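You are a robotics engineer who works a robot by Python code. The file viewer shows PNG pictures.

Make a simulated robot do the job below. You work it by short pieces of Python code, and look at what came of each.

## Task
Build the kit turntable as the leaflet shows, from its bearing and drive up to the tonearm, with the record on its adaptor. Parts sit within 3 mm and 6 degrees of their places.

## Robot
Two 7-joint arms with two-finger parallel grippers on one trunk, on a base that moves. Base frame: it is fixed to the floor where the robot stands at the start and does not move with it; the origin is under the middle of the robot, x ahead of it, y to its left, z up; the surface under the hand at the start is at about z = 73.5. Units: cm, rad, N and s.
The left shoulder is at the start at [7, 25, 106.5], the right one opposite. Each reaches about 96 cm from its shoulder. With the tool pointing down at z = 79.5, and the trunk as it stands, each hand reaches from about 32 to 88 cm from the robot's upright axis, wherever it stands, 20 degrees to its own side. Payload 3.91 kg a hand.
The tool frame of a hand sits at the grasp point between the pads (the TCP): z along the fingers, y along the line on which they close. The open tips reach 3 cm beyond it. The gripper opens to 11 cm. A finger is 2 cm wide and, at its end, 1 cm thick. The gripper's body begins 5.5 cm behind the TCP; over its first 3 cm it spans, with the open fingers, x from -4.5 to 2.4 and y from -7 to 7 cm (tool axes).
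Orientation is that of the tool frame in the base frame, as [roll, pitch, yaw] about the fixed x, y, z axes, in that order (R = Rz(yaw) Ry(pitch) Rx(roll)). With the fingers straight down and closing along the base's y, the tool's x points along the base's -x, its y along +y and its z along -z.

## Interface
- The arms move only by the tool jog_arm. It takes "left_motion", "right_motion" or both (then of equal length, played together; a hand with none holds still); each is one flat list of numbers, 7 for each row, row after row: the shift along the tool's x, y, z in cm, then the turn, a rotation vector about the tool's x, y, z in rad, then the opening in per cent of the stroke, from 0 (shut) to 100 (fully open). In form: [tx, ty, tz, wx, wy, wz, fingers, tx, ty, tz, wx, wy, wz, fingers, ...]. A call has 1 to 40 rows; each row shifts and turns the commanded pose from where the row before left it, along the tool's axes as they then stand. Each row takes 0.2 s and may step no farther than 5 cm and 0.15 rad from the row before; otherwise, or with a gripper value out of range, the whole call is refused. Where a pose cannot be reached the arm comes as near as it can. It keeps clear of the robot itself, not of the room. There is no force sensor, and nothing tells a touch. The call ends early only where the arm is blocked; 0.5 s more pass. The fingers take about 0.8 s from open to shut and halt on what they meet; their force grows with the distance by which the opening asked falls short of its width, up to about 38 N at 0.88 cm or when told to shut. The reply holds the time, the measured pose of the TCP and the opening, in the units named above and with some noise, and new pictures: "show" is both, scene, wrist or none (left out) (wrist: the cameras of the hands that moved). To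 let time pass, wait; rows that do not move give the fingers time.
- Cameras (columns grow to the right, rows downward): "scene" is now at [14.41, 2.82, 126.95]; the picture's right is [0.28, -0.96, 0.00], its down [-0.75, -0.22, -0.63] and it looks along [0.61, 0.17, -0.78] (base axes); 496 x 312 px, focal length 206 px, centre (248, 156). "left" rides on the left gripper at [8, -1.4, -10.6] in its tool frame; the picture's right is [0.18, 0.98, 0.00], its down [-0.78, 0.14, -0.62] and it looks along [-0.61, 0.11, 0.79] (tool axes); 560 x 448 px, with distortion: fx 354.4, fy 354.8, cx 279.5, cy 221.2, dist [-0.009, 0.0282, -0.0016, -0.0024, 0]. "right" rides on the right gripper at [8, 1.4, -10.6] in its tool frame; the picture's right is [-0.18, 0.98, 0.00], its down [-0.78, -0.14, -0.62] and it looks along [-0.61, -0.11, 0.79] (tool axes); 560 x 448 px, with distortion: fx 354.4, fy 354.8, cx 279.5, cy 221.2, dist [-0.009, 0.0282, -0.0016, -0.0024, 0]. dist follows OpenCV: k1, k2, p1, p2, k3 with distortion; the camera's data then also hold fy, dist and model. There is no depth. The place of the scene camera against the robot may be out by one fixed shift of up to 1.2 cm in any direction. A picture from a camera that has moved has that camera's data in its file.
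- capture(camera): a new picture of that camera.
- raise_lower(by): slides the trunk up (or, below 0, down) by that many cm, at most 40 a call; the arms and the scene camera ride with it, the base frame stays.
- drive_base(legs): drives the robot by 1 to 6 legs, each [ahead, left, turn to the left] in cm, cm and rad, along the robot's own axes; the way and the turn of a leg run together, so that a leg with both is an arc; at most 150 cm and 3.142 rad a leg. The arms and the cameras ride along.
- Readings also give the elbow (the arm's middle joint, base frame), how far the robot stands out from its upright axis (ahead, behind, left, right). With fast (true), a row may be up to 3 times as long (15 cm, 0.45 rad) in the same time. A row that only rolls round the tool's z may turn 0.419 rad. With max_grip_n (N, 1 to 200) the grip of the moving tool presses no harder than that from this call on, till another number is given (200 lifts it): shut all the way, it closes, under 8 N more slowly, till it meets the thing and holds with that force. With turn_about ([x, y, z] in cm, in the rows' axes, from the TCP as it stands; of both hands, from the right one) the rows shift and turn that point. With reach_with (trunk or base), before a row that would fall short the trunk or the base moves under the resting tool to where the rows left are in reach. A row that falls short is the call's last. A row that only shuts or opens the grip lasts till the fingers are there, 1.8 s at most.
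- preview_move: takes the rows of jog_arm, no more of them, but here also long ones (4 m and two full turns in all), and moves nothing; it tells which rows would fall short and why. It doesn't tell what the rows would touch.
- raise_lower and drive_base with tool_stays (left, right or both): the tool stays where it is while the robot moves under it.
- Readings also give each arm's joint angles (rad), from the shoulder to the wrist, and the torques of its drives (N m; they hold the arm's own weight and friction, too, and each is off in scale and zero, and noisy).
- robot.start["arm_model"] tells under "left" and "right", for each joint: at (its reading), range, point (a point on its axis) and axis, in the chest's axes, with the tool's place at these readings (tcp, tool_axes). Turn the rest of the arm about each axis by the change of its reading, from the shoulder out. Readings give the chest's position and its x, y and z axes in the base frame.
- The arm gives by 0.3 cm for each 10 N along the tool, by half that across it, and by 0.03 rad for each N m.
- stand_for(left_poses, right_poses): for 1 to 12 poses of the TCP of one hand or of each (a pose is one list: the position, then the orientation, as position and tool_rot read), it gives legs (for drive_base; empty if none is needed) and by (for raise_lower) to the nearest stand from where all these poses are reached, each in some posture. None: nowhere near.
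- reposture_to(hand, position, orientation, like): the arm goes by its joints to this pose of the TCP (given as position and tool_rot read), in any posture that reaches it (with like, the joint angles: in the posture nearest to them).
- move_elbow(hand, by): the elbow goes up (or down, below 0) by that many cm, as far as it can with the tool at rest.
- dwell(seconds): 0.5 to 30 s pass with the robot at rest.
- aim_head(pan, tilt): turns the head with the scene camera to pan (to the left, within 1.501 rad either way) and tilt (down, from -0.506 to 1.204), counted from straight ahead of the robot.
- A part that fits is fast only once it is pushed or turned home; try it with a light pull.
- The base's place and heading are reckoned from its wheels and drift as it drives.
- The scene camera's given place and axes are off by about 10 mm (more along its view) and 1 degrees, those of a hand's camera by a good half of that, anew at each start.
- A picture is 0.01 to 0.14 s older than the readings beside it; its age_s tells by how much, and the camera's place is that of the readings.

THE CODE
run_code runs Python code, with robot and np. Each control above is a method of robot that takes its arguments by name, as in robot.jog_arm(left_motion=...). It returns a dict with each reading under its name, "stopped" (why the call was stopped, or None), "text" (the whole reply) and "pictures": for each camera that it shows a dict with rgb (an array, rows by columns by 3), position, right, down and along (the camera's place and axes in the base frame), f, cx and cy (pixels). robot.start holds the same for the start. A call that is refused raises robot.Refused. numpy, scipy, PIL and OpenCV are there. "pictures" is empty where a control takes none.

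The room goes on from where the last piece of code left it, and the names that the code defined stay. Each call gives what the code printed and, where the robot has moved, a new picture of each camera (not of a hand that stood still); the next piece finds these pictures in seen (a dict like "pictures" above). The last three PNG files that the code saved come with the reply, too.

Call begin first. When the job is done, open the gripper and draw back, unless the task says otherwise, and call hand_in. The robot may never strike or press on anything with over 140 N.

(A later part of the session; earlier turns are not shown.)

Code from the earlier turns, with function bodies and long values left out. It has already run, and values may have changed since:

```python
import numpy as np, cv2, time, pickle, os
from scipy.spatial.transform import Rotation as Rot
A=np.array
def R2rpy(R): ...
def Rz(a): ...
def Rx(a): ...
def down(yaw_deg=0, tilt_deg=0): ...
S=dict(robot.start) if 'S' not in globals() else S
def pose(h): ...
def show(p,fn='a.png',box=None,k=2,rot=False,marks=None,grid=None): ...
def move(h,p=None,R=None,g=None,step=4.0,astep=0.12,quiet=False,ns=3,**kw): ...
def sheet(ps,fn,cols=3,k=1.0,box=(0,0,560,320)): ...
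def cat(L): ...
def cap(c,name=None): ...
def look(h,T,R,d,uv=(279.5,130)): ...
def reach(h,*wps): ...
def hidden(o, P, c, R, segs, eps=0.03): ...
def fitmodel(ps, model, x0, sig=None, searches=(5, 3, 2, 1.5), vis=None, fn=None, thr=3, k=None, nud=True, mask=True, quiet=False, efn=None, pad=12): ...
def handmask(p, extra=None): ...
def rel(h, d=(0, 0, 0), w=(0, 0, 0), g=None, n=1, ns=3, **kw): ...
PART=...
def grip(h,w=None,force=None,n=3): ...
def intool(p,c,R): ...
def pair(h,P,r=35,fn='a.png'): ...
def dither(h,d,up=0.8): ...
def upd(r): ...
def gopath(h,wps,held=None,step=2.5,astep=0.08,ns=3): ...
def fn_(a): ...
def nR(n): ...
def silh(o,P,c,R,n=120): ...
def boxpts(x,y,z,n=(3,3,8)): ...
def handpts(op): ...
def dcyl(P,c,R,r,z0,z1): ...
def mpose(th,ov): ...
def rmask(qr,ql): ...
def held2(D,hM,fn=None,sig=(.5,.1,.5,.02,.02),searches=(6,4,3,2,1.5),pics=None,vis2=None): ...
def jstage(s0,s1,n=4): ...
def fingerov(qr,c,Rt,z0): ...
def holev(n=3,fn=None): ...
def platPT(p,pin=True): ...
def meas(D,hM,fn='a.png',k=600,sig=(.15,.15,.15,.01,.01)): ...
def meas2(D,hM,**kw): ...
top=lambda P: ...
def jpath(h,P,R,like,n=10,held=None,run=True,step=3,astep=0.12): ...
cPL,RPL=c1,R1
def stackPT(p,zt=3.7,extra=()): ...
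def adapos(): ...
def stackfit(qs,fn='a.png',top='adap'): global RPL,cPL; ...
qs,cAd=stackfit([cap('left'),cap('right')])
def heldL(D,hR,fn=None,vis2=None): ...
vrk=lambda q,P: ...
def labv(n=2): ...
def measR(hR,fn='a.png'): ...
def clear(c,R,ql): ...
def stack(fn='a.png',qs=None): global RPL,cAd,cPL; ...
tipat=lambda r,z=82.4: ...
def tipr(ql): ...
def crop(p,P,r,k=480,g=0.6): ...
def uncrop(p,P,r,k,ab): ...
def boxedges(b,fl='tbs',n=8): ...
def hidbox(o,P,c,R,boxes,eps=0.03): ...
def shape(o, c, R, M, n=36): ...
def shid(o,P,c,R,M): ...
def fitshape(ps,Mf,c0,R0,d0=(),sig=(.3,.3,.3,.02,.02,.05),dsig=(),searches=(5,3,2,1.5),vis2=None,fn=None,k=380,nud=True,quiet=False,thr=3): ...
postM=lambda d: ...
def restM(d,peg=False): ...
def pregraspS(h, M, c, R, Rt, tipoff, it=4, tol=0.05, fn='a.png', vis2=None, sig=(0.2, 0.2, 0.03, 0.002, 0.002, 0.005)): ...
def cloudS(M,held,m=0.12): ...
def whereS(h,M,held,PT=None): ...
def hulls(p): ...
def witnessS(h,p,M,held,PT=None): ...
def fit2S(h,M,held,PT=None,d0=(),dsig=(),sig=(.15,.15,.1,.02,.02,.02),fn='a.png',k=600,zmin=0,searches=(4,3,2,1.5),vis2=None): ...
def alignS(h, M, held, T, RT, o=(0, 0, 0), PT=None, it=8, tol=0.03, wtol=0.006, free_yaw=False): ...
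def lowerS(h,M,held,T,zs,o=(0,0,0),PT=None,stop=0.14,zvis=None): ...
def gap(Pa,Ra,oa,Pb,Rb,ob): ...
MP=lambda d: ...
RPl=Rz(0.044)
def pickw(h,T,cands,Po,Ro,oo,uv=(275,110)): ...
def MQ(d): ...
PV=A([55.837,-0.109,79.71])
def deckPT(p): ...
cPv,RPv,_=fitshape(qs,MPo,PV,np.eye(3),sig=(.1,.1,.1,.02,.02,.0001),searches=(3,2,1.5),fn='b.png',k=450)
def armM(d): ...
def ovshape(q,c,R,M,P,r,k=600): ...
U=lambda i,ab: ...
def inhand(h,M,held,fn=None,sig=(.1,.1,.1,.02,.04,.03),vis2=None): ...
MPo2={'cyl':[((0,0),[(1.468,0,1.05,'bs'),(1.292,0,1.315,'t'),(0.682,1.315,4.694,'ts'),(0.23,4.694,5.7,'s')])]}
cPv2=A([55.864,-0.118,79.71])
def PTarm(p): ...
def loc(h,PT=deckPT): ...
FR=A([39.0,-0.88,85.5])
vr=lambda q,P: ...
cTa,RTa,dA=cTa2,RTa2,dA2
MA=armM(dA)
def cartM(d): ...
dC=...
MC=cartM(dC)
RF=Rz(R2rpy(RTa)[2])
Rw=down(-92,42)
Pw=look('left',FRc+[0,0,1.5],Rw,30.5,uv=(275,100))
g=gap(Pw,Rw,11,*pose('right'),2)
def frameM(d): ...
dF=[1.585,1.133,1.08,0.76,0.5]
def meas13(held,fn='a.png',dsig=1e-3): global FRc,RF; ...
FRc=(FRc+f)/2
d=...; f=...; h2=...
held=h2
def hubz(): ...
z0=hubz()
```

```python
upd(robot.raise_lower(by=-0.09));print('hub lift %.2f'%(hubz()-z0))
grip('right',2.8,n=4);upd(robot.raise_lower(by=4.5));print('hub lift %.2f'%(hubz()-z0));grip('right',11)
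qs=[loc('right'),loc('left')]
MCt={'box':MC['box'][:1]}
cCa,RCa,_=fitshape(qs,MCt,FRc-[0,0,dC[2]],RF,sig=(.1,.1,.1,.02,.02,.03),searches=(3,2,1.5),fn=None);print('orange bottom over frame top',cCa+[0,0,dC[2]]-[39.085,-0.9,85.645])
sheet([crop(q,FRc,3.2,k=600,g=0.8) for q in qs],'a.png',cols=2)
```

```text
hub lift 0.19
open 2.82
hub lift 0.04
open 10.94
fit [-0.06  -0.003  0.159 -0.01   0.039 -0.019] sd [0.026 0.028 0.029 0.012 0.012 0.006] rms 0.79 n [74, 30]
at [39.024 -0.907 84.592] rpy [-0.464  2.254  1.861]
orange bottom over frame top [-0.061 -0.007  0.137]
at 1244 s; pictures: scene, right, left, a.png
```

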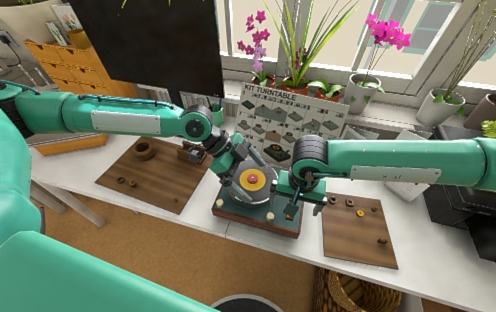

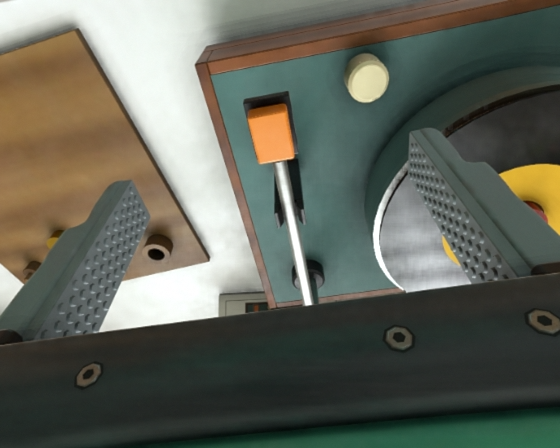

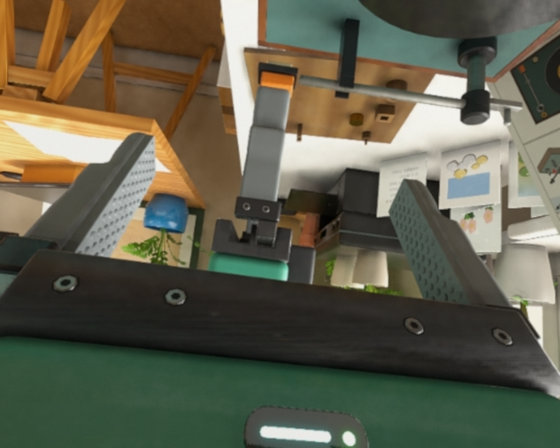

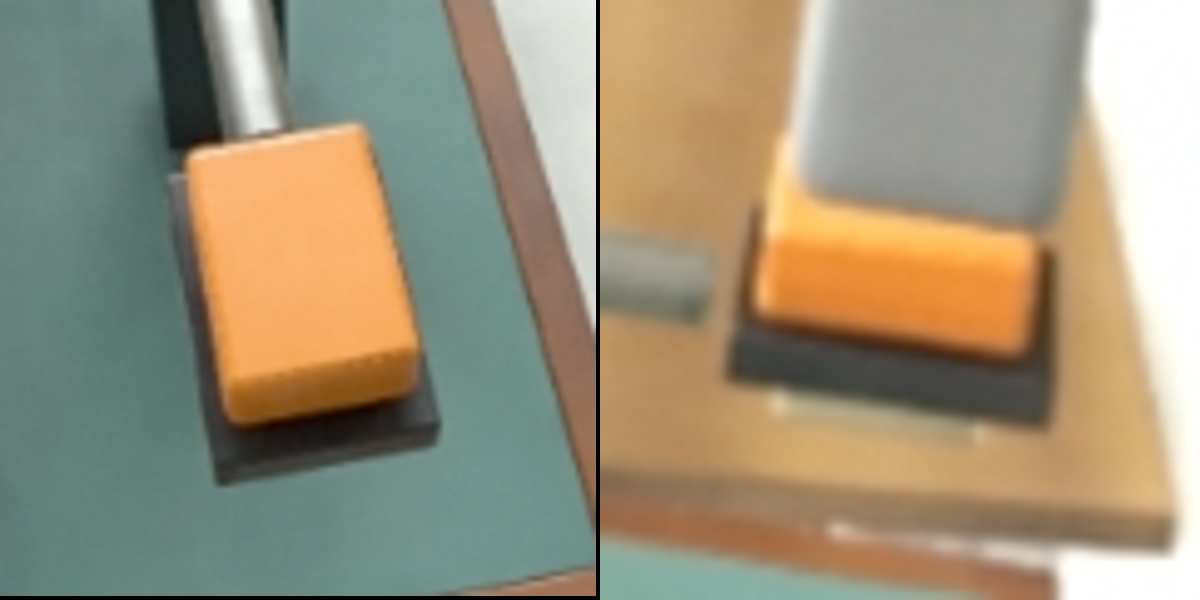

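```python
MW={'cyl':[((0,0),PART['cw'])]};cW=A([52.878,-24.92,74.3]);Rg=down(0,0)
gopath('right',[([42,-10,97],Rg),([cW[0],cW[1],92],Rg),([cW[0],cW[1],82],Rg)],step=3);grip('right',3.3)
cc,Rc,p=pregraspS('right',MW,cW,np.eye(3),Rg,[0,0,0.2],it=5,sig=(.2,.2,.02,.002,.002,.0001))
```

```text
right err [-0.159 -0.131  0.08 ] [ 0.034 -0.172  0.156] q [1.396, 0.757, -1.897, 1.651, -1.751, 1.138, -2.185] elbow [ 31.7 -51.  116.8] open 10.94
open 3.35
part [ 52.859 -24.979  74.309] d [-0.216 -0.104 -4.477] w [-0.217 -0.22   0.105]
part [ 52.77  -24.91   74.304] d [ 0.023 -0.004  0.167] w [0.182 0.326 0.077]
part [ 52.736 -24.923  74.315] d [ 0.025  0.046 -0.083] w [ 0.018 -0.262 -0.324]
part [ 52.841 -24.941  74.321] d [-0.056  0.028 -0.015] w [-0.161  0.257  0.214]
part [ 52.796 -24.965  74.314] d [-0.005  0.001  0.001] w [-0.047 -0.191 -0.125]
at 1257 s; pictures: scene, right, a.png
```

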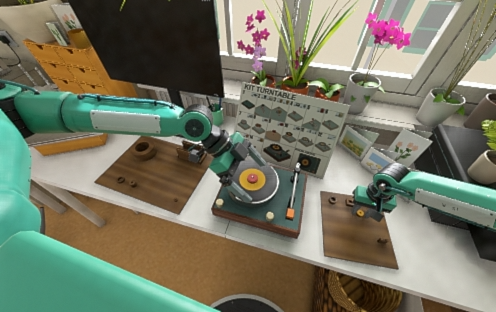

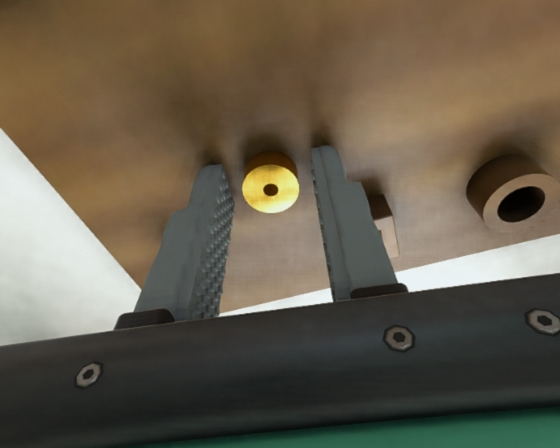

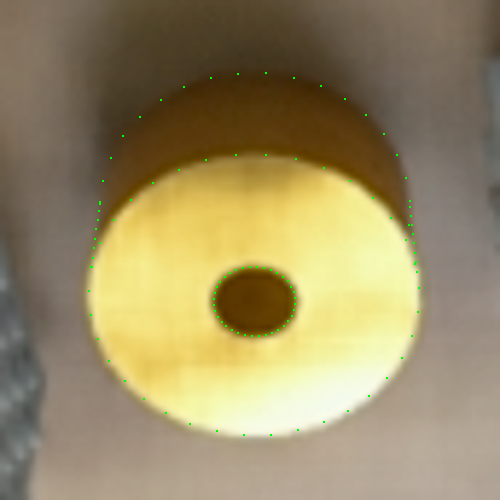

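```python
held=intool(p,cc,Rc);h0=held;print(held[0])
grip('right',2.8);grip('right',None,18,n=6);sg=(.1,.1,.01,.005,.005,.0001)
held=inhand('right',MW,held,sig=sg);upd(robot.raise_lower(by=1.0));held=inhand('right',MW,held,sig=sg)
PW=cTa+RTa@[2.78,0,dA[7]];print(PW);Rb=down(-12,0)
gopath('right',[([cW[0],cW[1],82],Rg)],held[0],step=1.5,ns=1);held=inhand('right',MW,held,sig=sg)
gopath('right',[([56,-18,90.5],Rb)],held[0],step=1.5,ns=1);held=inhand('right',MW,held,sig=sg)
Pf=PW+[0,0,5]-Rb@held[0]
pickw('left',PW+[0,0,3],[(-62,35,31),(-65,38,31),(-60,32,32)],Pf,Rb,2.2,uv=(275,100))
Rw=down(-63,36);Pw=look('left',PW+[0,0,3],Rw,32,uv=(275,100));g=gap(Pw,Rw,11,Pf,Rb,2.2);print(Pw,g)
assert g>3.3 and reach('left',(Pw,Rw))
gopath('left',[(Pw,Rw)],step=2.5,astep=0.1)
gopath('right',[(PW+[0,0,5],Rb)],held[0],step=1.5)
held,_,p,w=fit2S('right',MW,held,sig=(.1,.1,.1,.01,.02,.0001),k=500)
```

```text
[0.004 0.001 3.199]
open 2.83
open 2.04
t 1260.2 in hand [-0.052 -0.019  3.194] turn [ 0.03  -0.009  0.   ] open 2.04
t 1261.0 in hand [-0.053 -0.018  3.19 ] turn [ 0.037 -0.057  0.   ] open 2.04
[58.623  0.118 85.22 ]
right err [-0.208  0.095 -0.07 ] [-0.034 -0.115 -0.187] q [1.426, 0.778, -1.88, 1.686, -1.733, 1.173, -2.187] elbow [ 31.3 -51.3 118.9] open 1.94
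t 1263.0 in hand [-0.033 -0.017  3.188] turn [ 0.036  0.016 -0.   ] open 1.94
right err [ 0.042 -0.203 -0.022] [ 0.189 -0.099  0.017] q [1.524, 0.641, -1.799, 1.649, -1.635, 1.318, -1.909] elbow [ 35.  -47.3 122.4] open 1.94
t 1265.4 in hand [-0.032 -0.016  3.188] turn [ 0.013  0.068 -0.   ] open 1.94
(-62, 35, 31) [ 53.   10.7 102. ] gap 0.2 low 99.0 [ 1.51  0.82 -1.68  1.95  1.43 -0.83  0.08] 0.00
(-65, 38, 31) [ 53.3  11.6 101.4] gap 1.3 low 98.4 [ 1.49  0.85 -1.69  1.94  1.5  -0.76 -0.06] 0.00
(-60, 32, 32) [ 52.6  10.5 103.2] gap 0.4 low 100.2 [ 1.56  0.8  -1.69  1.97  1.43 -0.9   0.15] 0.00
[ 52.712  11.735 102.372] 0.8468755589871757
Traceback (most recent call last):
  File "code197", line 10, in <module>
    assert g>3.3 and reach('left',(Pw,Rw))
           ^^^^^^^^^^^^^^^^^^^^^^^^^^^^^^^
AssertionError
at 1265 s; pictures: scene, right, left
```

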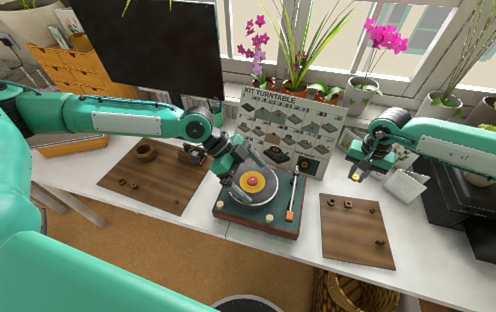

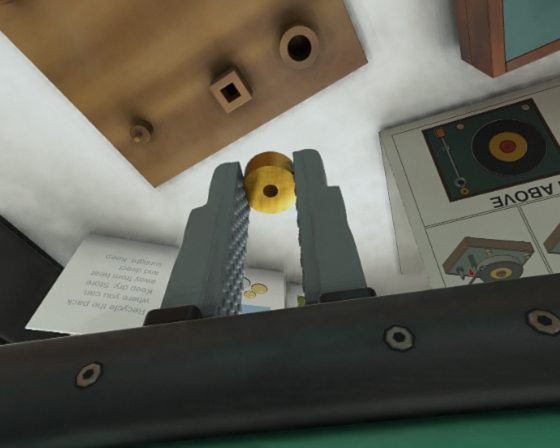

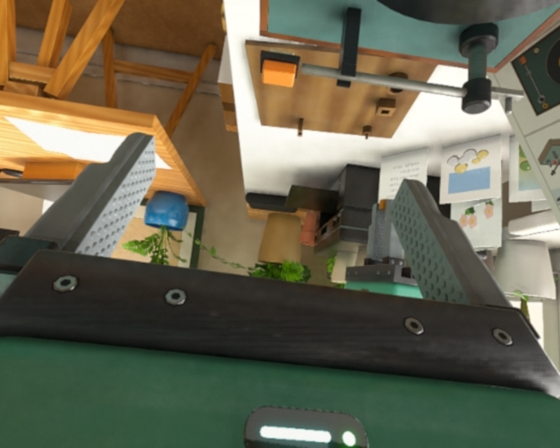

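```python
Rw=down(-64,42);Pw=look('left',PW+[0,0,2.5],Rw,34,uv=(275,108));g=gap(Pw,Rw,11,Pf,Rb,2.2);print(Pw,g)
assert g>3.3 and reach('left',(Pw,Rw))
gopath('left',[(Pw,Rw)],step=2.5,astep=0.1)
gopath('right',[(PW+[0,0,5],Rb)],held[0],step=1.5)
MS={'cyl':[((0,0),[(1.072,0,2.08,'sb'),(0.858,0,2.228,'t')]),((2.77,0),[(0.22,0.764,2.15,'s')])],'box':MA['box'][:1],'tube':MA['tube']}
def meas14(held,fn='a.png'):
    p,c0,R0=whereS('right',MW,held);w=witnessS('right',p,MW,held);p['mask']=handmask(p)
    R1=lambda x:Rot.from_rotvec([x[3],x[4],0]).as_matrix()@R0;R2=lambda x:Rz(x[8])@RTa
    def MS2(x): return {'cyl':[MS['cyl'][0],((2.77+x[9],0),MS['cyl'][1][1])],'box':MS['box'],'tube':[((-1.2,0,.921),(-5,0,.921),.4,10)]}
    mo=lambda x,q:cat([shape(q['position'],c0+x[:3],R1(x),MW),shape(q['position'],cTa+x[5:8],R2(x),MS2(x))])
    vi=lambda x,q,P:~shid(q['position'],P,c0+x[:3],R1(x),MW)&~shid(q['position'],P,cTa+x[5:8],R2(x),MS2(x))
    x,_=fitmodel([p,w],mo,np.zeros(10),(.05,.03,.05,.005,.01,.1,.1,.1,.005,.03),(3,2,1.5),vi,fn,k=800,quiet=True)
    c=c0+x[:3];f=cTa+x[5:8]+R2(x)@[2.77+x[9],0,.764];d=f-c;print('cw',c,'pin foot',f,'d',d,'xp %.3f'%(2.77+x[9]),'tilt',np.degrees(R1(x)[:2,2]),'held',intool(p,c,R1(x))[0],p['open']);return d,c,f,intool(p,c,R1(x))
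d,c,f,h2=meas14(held)
```

```text
[ 51.207  14.869 100.799] 4.376460722048187
left err [-0.198 -0.03   0.149] [ 0.028 -0.062  0.389] q [1.484, 0.974, -1.712, 2.018, 1.501, -0.668, -0.106] elbow [ 25.5  57.3 121.6] open 10.99
right err [-0.092  0.195  0.037] [-0.233  0.167  0.074] q [1.494, 0.234, -1.761, 1.36, -1.604, 1.344, -1.792] elbow [ 41.  -32.1 120.8] open 1.94
cw [58.659 -0.073 90.235] pin foot [58.631  0.04  85.208] d [-0.028  0.113 -5.027] xp 2.777 tilt [-0.423 -0.15 ] held [-0.034 -0.011  3.167] 1.94
at 1271 s; pictures: scene, right, left, a.png
```

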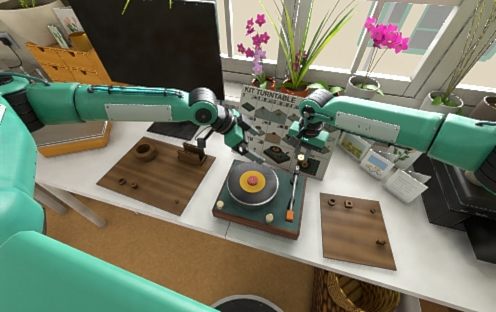

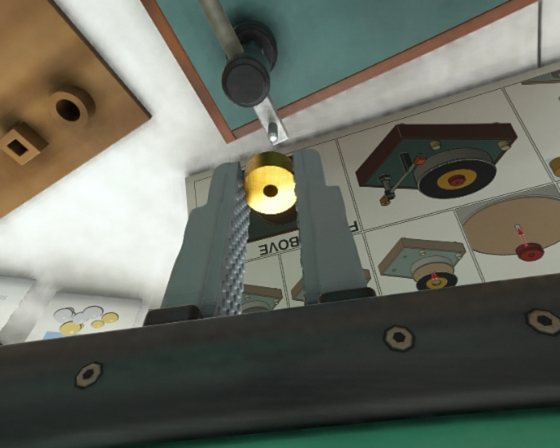

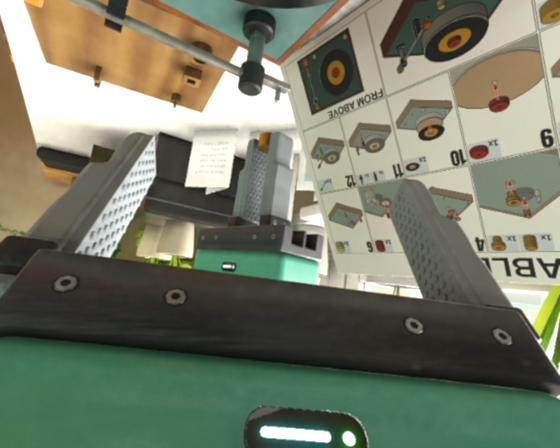

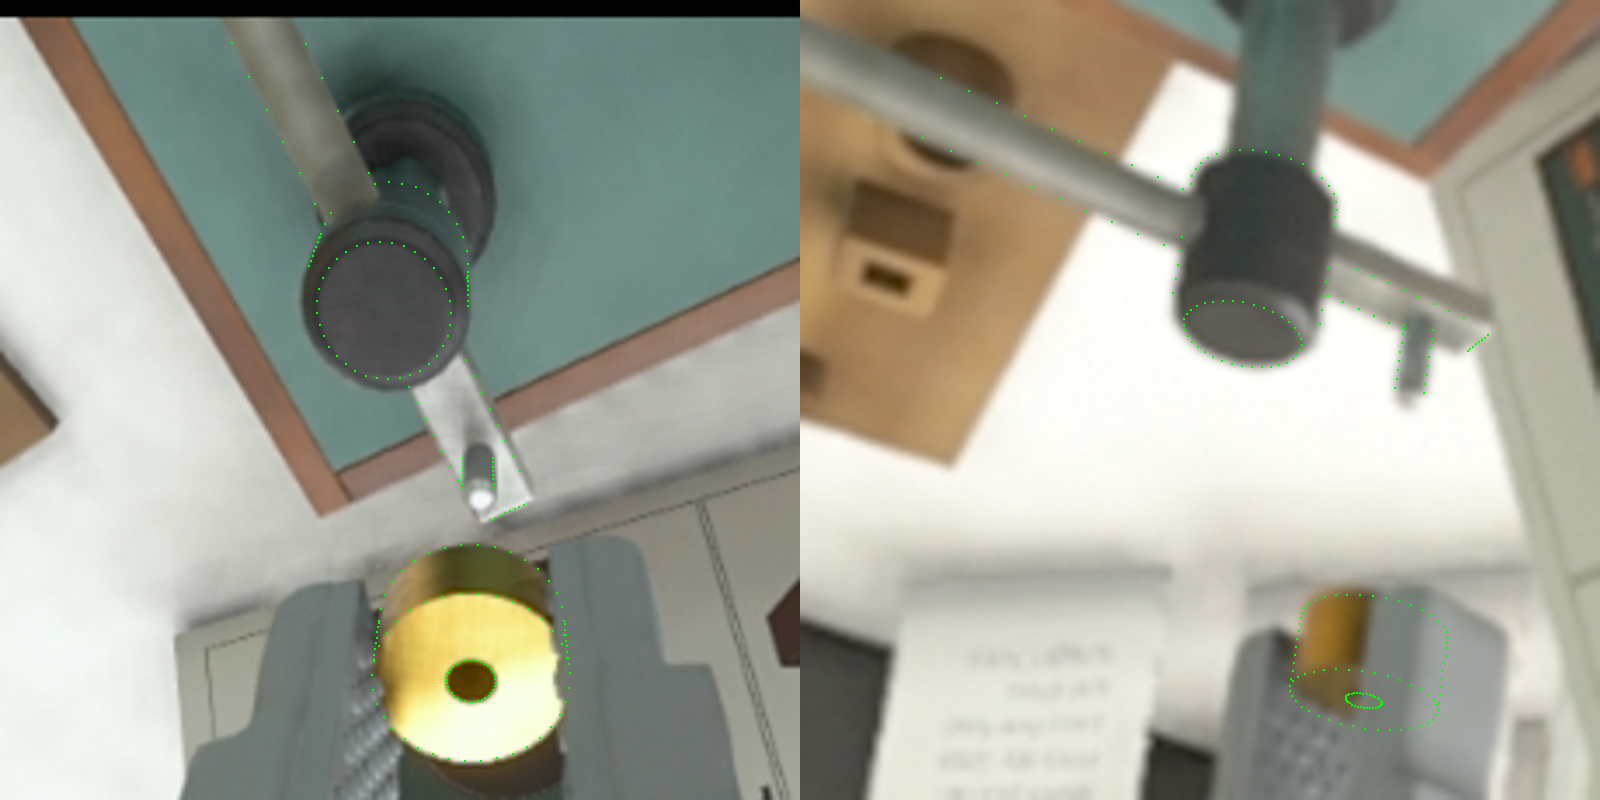

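```python
held=h2;cTa=cTa+[0.005,-0.07,-0.01]
rel('right',[d[0],d[1],0],n=1);upd(robot.raise_lower(by=-1.8));d,c,f,h2=meas14(held,None);upd(robot.raise_lower(by=float(87.15-c[2])))
for i in range(16):
    d,c,f,h2=meas14(held)
    if np.linalg.norm(d[:2])<0.03: break
    if i%2==0: rel('right',[d[0]*.7,d[1]*.7,0])
    else: dither('right',A([d[0],d[1],0])*0.6,0.5)
```

```text
cw [58.618  0.075 88.45 ] pin foot [58.644  0.042 85.219] d [ 0.026 -0.033 -3.231] xp 2.781 tilt [-0.616 -0.121] held [-0.027 -0.011  3.164] 1.94
cw [58.609  0.034 87.093] pin foot [58.618  0.008 85.183] d [ 0.009 -0.026 -1.91 ] xp 2.795 tilt [-0.419 -0.155] held [-0.042  0.002  3.118] 1.94
at 1274 s; pictures: scene, right, left, a.png
```

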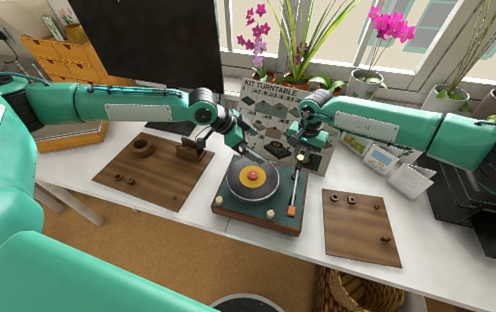

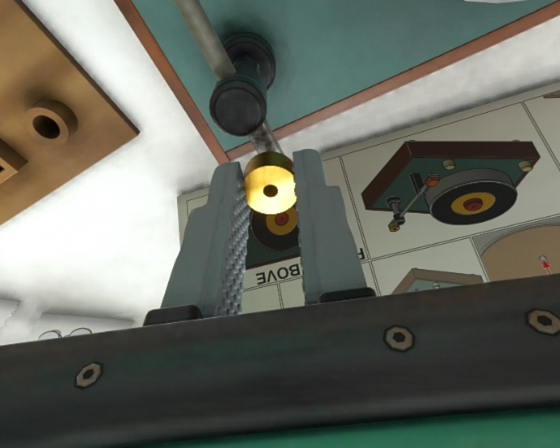

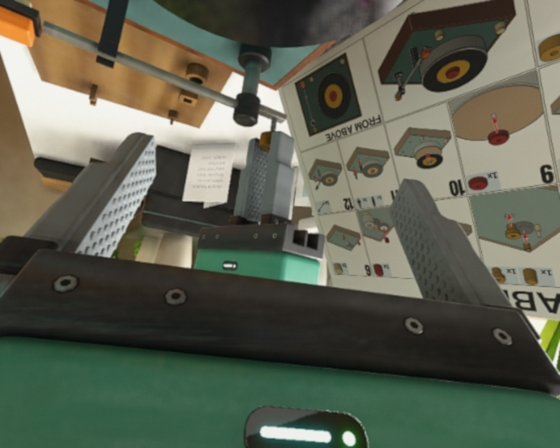

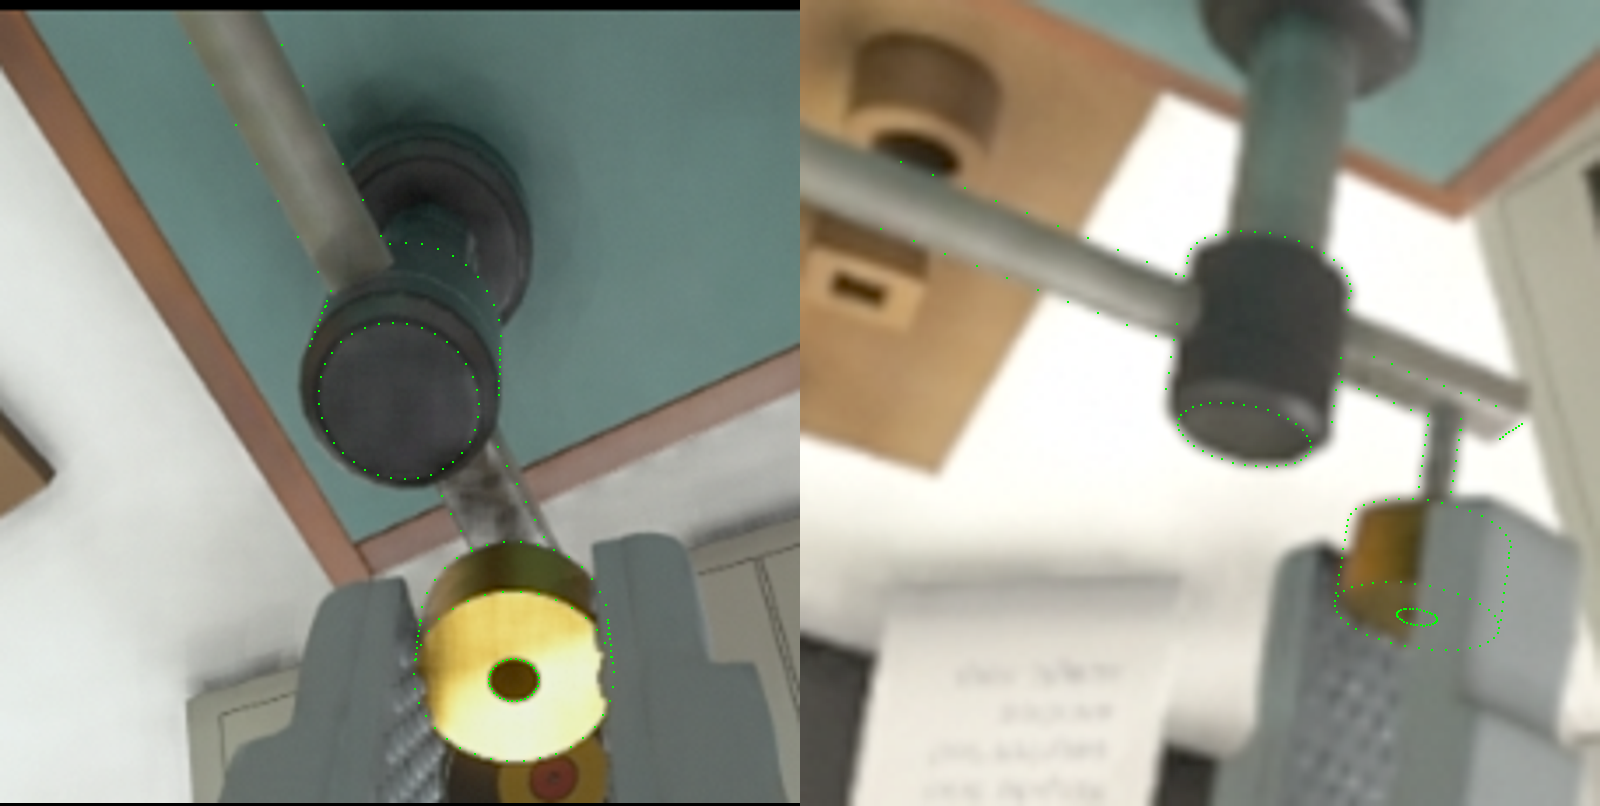

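```python
held=(A([-0.033,-0.008,3.155]),h2[1])
def tubez():
    w=cap('left');w['mask']=handmask(w);MT={'tube':[((-7,0,.921),(-10,0,.921),.4,20),((-12.5,0,.921),(-14.5,0,.921),.4,10)]};sg=(.001,.001,.4,.0001,.0001,.0001)
    a=fitshape([w],MT,cTa,RTa,sig=sg,nud=False,quiet=True,searches=(5,3,1.5))[0]-cTa
    MHh={'cyl':MS['cyl'][:1]};b=fitshape([w],MHh,cTa,RTa,sig=(.2,.001,.3,.0001,.0001,.0001),nud=False,quiet=True,searches=(4,2,1.5))[0]-cTa;return (a-b)[2]
z0=tubez();print(z0,tubez());ok=True
for dz in(-0.25,-0.15,-0.15,-0.15,-0.25,-0.3,-0.3,-0.2):
    upd(robot.raise_lower(by=dz));p,c,R=whereS('right',MW,held);hz=tubez()-z0;print('bottom over stub %.2f'%(c[2]-85.21),'off',c[:2]-f[:2],'front lift %.2f'%hz,p['open'])
    if hz>0.2: print('TOUCH');ok=False;break
pair('right',PW+[0,0,0.7],r=45,fn='b.png')
```

```text
-0.03290062540349936 -0.03232870259807896
bottom over stub 1.68 off [0.009 0.08 ] front lift -0.02 1.94
bottom over stub 1.53 off [0.038 0.124] front lift 0.02 1.94
bottom over stub 1.34 off [0.045 0.046] front lift 0.01 1.94
bottom over stub 1.14 off [0.071 0.086] front lift 0.04 1.94
bottom over stub 0.90 off [-0.002  0.048] front lift 0.01 1.94
bottom over stub 0.55 off [0.086 0.083] front lift 0.01 1.94
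bottom over stub 0.34 off [-0.022  0.1  ] front lift 0.01 1.94
bottom over stub 0.18 off [0.057 0.057] front lift 0.02 1.94
at 1280 s; pictures: scene, right, left, b.png
```

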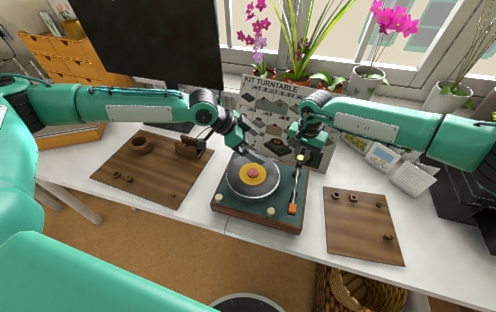

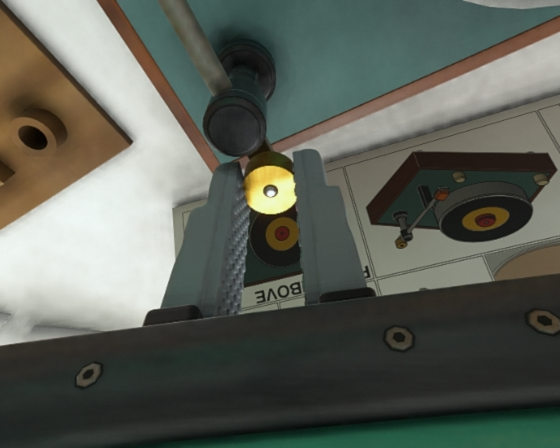

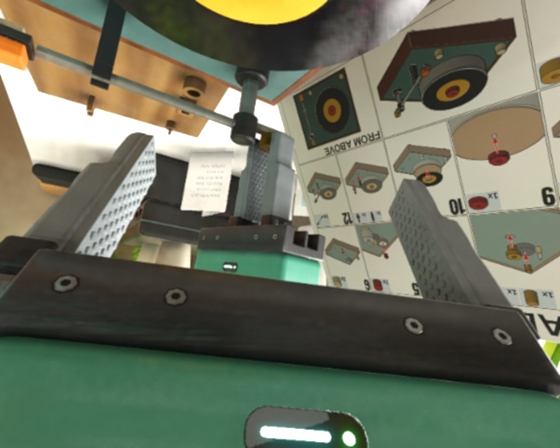

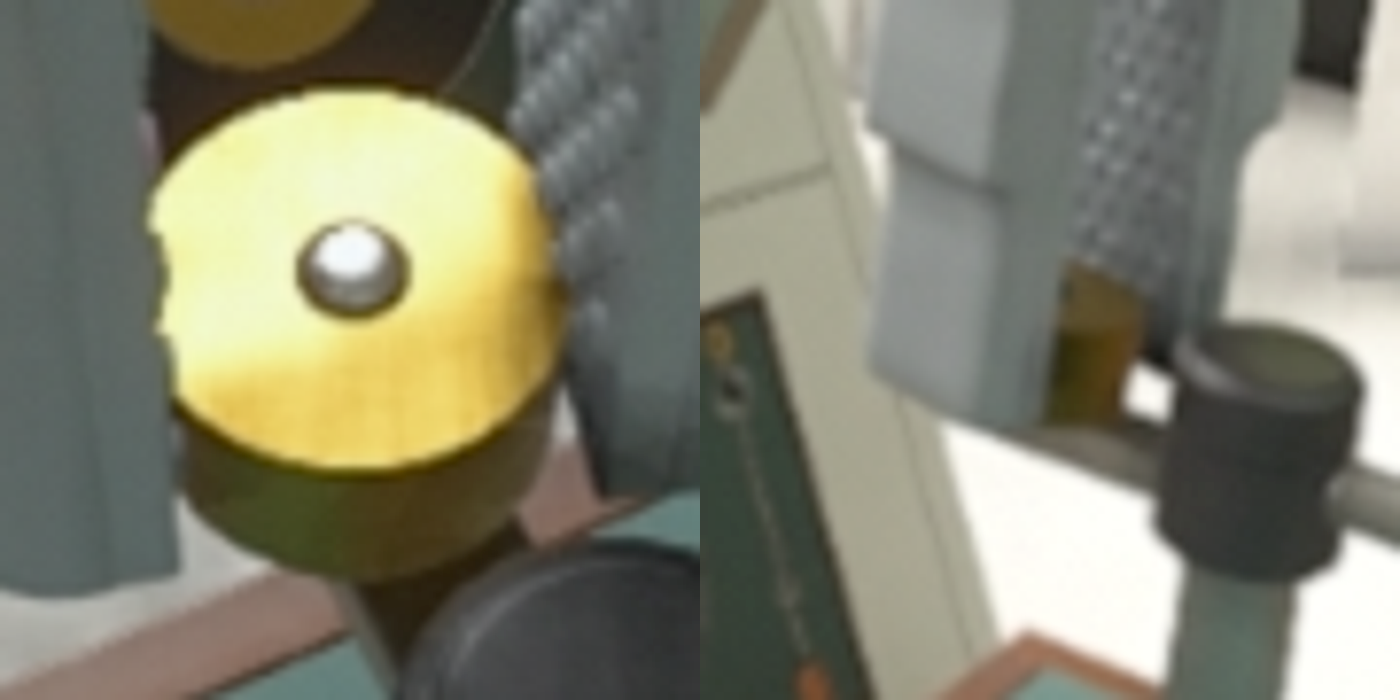

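```python
upd(robot.raise_lower(by=-0.06));print('front lift %.2f'%(tubez()-z0))
grip('right',3.0,n=4);upd(robot.raise_lower(by=6.0));print('front lift %.2f'%(tubez()-z0));grip('right',11)
FIN=[loc('right'),loc('left')]
gopath('left',[([46,26,106],down(-55,25))],step=3)
for y,t,T,d in((50,30,A([57,0,85.5]),24),(45,35,A([48,-0.5,85]),28),(40,25,FR,22),(0,0,A([47,7,84]),33)):
    R=down(y,t);P=look('right',T,R,d,uv=(280,135));P[2]=max(P[2],93.5);g=gap(P,R,11,*pose('left'),11)
    if g>3 and reach('right',(P,R)): move('right',P,R,quiet=True);FIN.append(loc('right'));print(P,g,S['right_joint angles'])
gopath('right',[([44,-18,104],down(10,10))],step=3)
for y,t,T,d in((-70,25,A([48,9,84]),33),(-90,38,FR,27),(-20,15,A([47,13,83]),30)):
    R=down(y,t);P=look('left',T,R,d,uv=(280,130));P[2]=max(P[2],94);g=gap(P,R,11,*pose('right'),11)
    if g>3 and reach('left',(P,R)): move('left',P,R,quiet=True);FIN.append(loc('left'));print(P,g,S['left_joint angles'])
sheet([show(q,None,box=(0,0,560,320),k=1.15,rot=True).point(lambda v:int(255*(v/255)**0.8)) for q in FIN],'a.png',cols=3)
```

```text
front lift 0.03
open 2.96
front lift 0.00
open 11.02
left err [0.233 0.021 0.16 ] [ 0.001  0.165 -0.303] q [1.616, 1.201, -1.698, 2.169, 1.525, -1.054, 0.016] elbow [ 18.   61.5 126.2] open 10.99
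[51.528 -6.18  94.917] 21.91212160815192 [1.536, 0.644, -1.878, 1.953, -2.039, 0.824, -2.513]
[38.83  -8.952 95.717] 25.16988316983902 [1.412, 0.824, -1.868, 2.374, -2.478, 0.99, -2.112]
[34.437 -4.611 94.291] 21.291075261043833 [1.393, 0.588, -1.843, 2.375, -2.363, 1.264, -1.915]
[ 40.913   7.869 104.482] 4.563698020805201 [1.517, 0.166, -1.529, 1.822, -1.616, 1.614, -1.489]
right err [-0.095 -0.112 -0.13 ] [0.1   0.277 0.317] q [1.55, 0.86, -1.574, 2.185, -1.759, 1.494, -1.977] elbow [ 29.3 -54.  123.1] open 11.02
[42.897 20.392 99.297] 26.652211964700257 [1.695, 1.073, -1.944, 2.201, 1.504, -0.888, -0.11]
[38.535  9.447 94.724] 19.440150224367866 [1.485, 0.881, -1.937, 2.166, 1.51, -0.606, -0.38]
[39.481 15.011 97.876] 17.592976633418054 [1.567, 0.817, -1.833, 2.32, 1.127, -1.283, 1.227]
at 1304 s; pictures: scene, right, left, a.png
```

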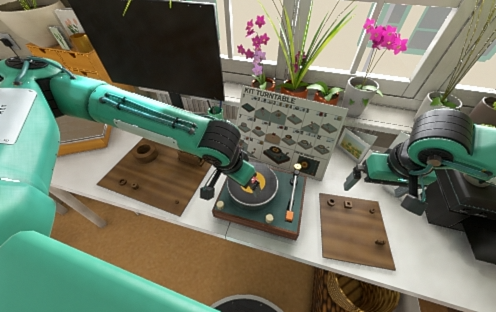

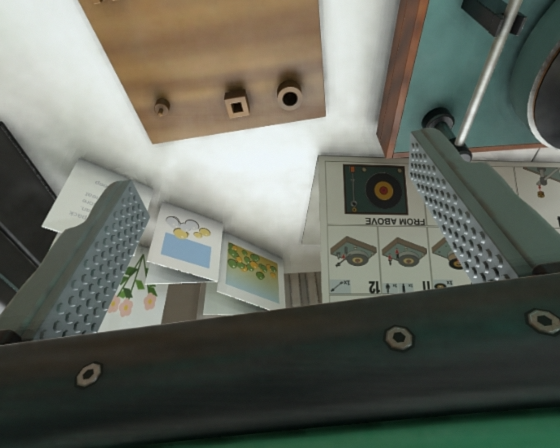

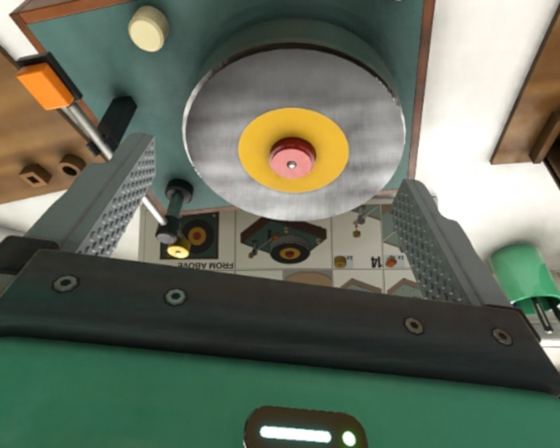

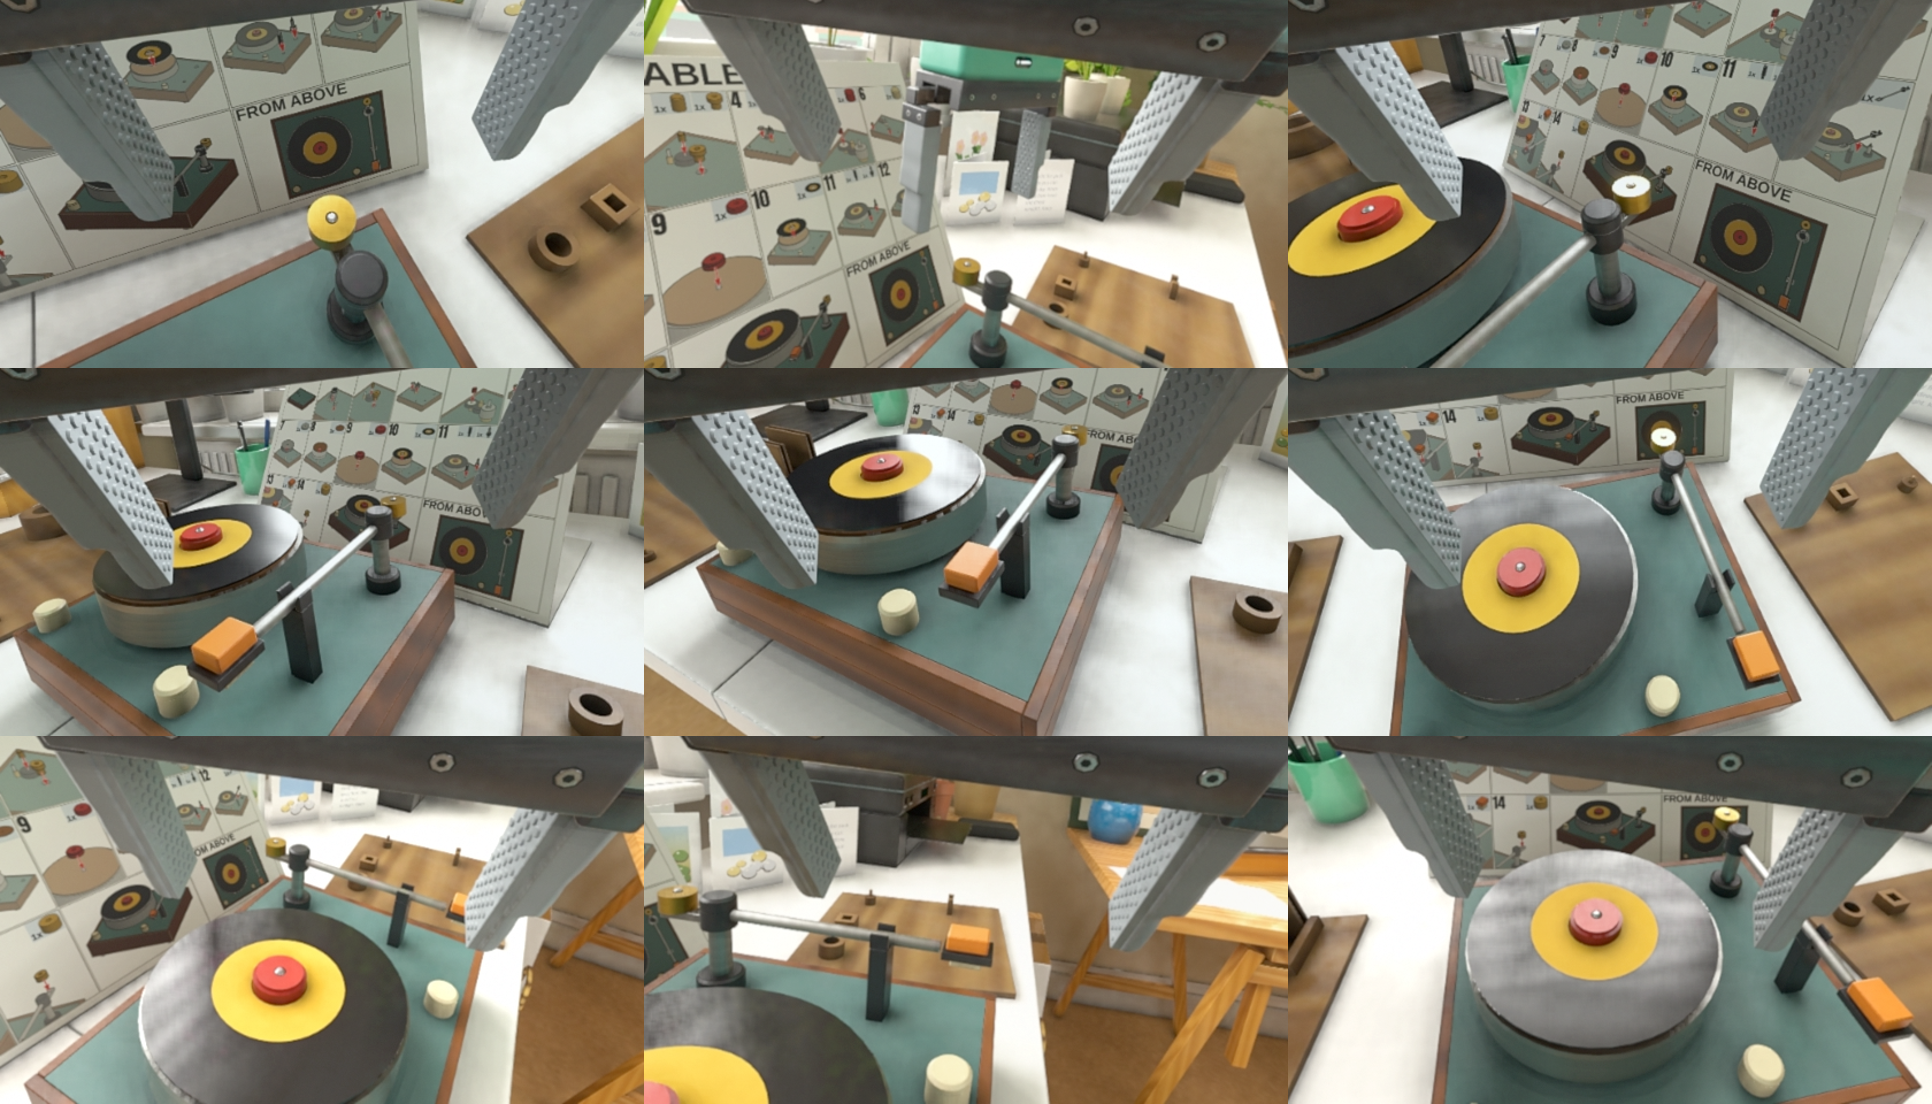

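```python
B=A([48.508,14.086,0])
cF,RFt,dFt=fitshape(FIN,{'cyl':MS['cyl'][:1],'tube':MA['tube'],'box':[((dA[10]-dA[11],dA[10]+dA[11],-dA[12],dA[12],dA[15]-.5,dA[15]),'bs')]},cTa,RTa,sig=(.1,.1,.1,.02,.02,.02),searches=(3,2,1.5),vis2=lambda q,P:vr(q,P)&~hidbox(q['position'],P,FRc,RF,[(-1.35,1.35,-1,1,0,1)]))
fr=cF+RFt@[dA[10],0,dA[15]];print('frame top',fr,'nominal',PV+RPl@[dA[10],0,0])
c,R,dd=fitshape(FIN[3:],lambda d:{'box':[((-d[0],d[0],-d[1],d[1],0,d[2]),'tbs')]},fr,RFt,[1.256,.91,.92],sig=(.1,.1,.15,.03,.03,.03),dsig=[.02,.02,.03],searches=(3,2,1.5),fn='a.png',k=320);print('cartridge - frame',c-fr)
st=cF+RFt@[2.78,0,.764]
c,R,_=fitshape([FIN[i] for i in(0,1,2,5,6,7)],MW,st,RFt,sig=(.1,.1,.15,.03,.03,.0001),searches=(3,2,1.5),fn='b.png',k=320,vis2=lambda q,P:~hidden(q['position'],P,cF,RFt,[(1.15,0,2.3)]));print('counterweight - stub',c-st)
qs=[FIN[i] for i in(3,4,5,6,8)]
cP2,RP2,_=fitshape(qs,{'cyl':[((0,0),[(9.0,0,3.4,'sb')])]},cPL,RPL,sig=(.2,.2,.1,.03,.03,.0001),searches=(3,2,1.5));print('platter',cP2-B)
c,R,_=fitshape(qs,{'cyl':[((0,0),[(4.52,0,0.19,'tx')])]},cP2+[0,0,3.7],RP2,sig=(.2,.2,.1,.03,.03,.0001),searches=(3,2,1.5),vis2=lambda q,P:~hidden(q['position'],P,cAd,np.eye(3),[(1.95,0,1.3)]));print('record',c-B)
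c,R,_=fitshape(qs,{'cyl':[((0,0),[(1.853,.2,0.85,'s'),(1.608,0.85,1.18,'t'),(0.374,0,1.18,'tx')])]},cAd,RP2,sig=(.2,.2,.1,.01,.01,.0001),searches=(3,2,1.5),fn='c.png',k=350);print('adaptor',c-B)
```

```text
fit [ 0.01   0.006  0.053 -0.    -0.004 -0.002] sd [0.008 0.01  0.009 0.003 0.001 0.   ] rms 0.57 n [76, 120, 110, 173, 171, 173, 151, 175, 134]
at [55.862 -0.089 84.498] rpy [-0.015 -0.234  2.822]
frame top [39.091 -0.915 85.626] nominal [39.067 -0.847 79.71 ]
fit [ 0.044 -0.028  0.073 -0.011  0.043  0.025  1.278  0.921  0.933] sd [0.01  0.013 0.016 0.007 0.005 0.004 0.004 0.005 0.01 ] rms 0.60 n [72, 72, 67, 23, 69, 65]
at [39.135 -0.943 85.699] rpy [-0.492  2.249  4.25 ]
cartridge - frame [ 0.044 -0.028  0.073]
fit [ 0.069 -0.002  0.062  0.005 -0.012 -0.   ] sd [0.014 0.013 0.014 0.005 0.006 0.   ] rms 0.65 n [104, 106, 93, 100, 105, 102]
at [58.705  0.046 85.335] rpy [ 0.262 -0.909  2.819]
counterweight - stub [ 0.069 -0.002  0.062]
fit [ 0.021 -0.023 -0.051  0.012 -0.006  0.   ] sd [0.016 0.017 0.046 0.006 0.006 0.   ] rms 0.59 n [26, 19, 27, 18, 30]
at [48.509 13.911 80.633] rpy [ 0.76  -0.41   0.586]
platter [ 0.001 -0.175 80.633]
fit [-0.087  0.065 -0.012  0.     0.002  0.   ] sd [0.015 0.013 0.017 0.003 0.002 0.   ] rms 0.21 n [18, 33, 33, 36, 36]
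at [48.422 13.977 84.321] rpy [ 0.763 -0.285  0.586]
record [-0.086 -0.109 84.321]
fit [-0.037 -0.03  -0.027  0.005  0.     0.   ] sd [0.015 0.013 0.015 0.005 0.005 0.   ] rms 0.64 n [81, 88, 87, 88, 87]
at [48.453 13.892 84.364] rpy [ 1.042 -0.399  0.584]
adaptor [-0.055 -0.194 84.364]
at 1304 s; pictures: a.png, b.png, c.png
```

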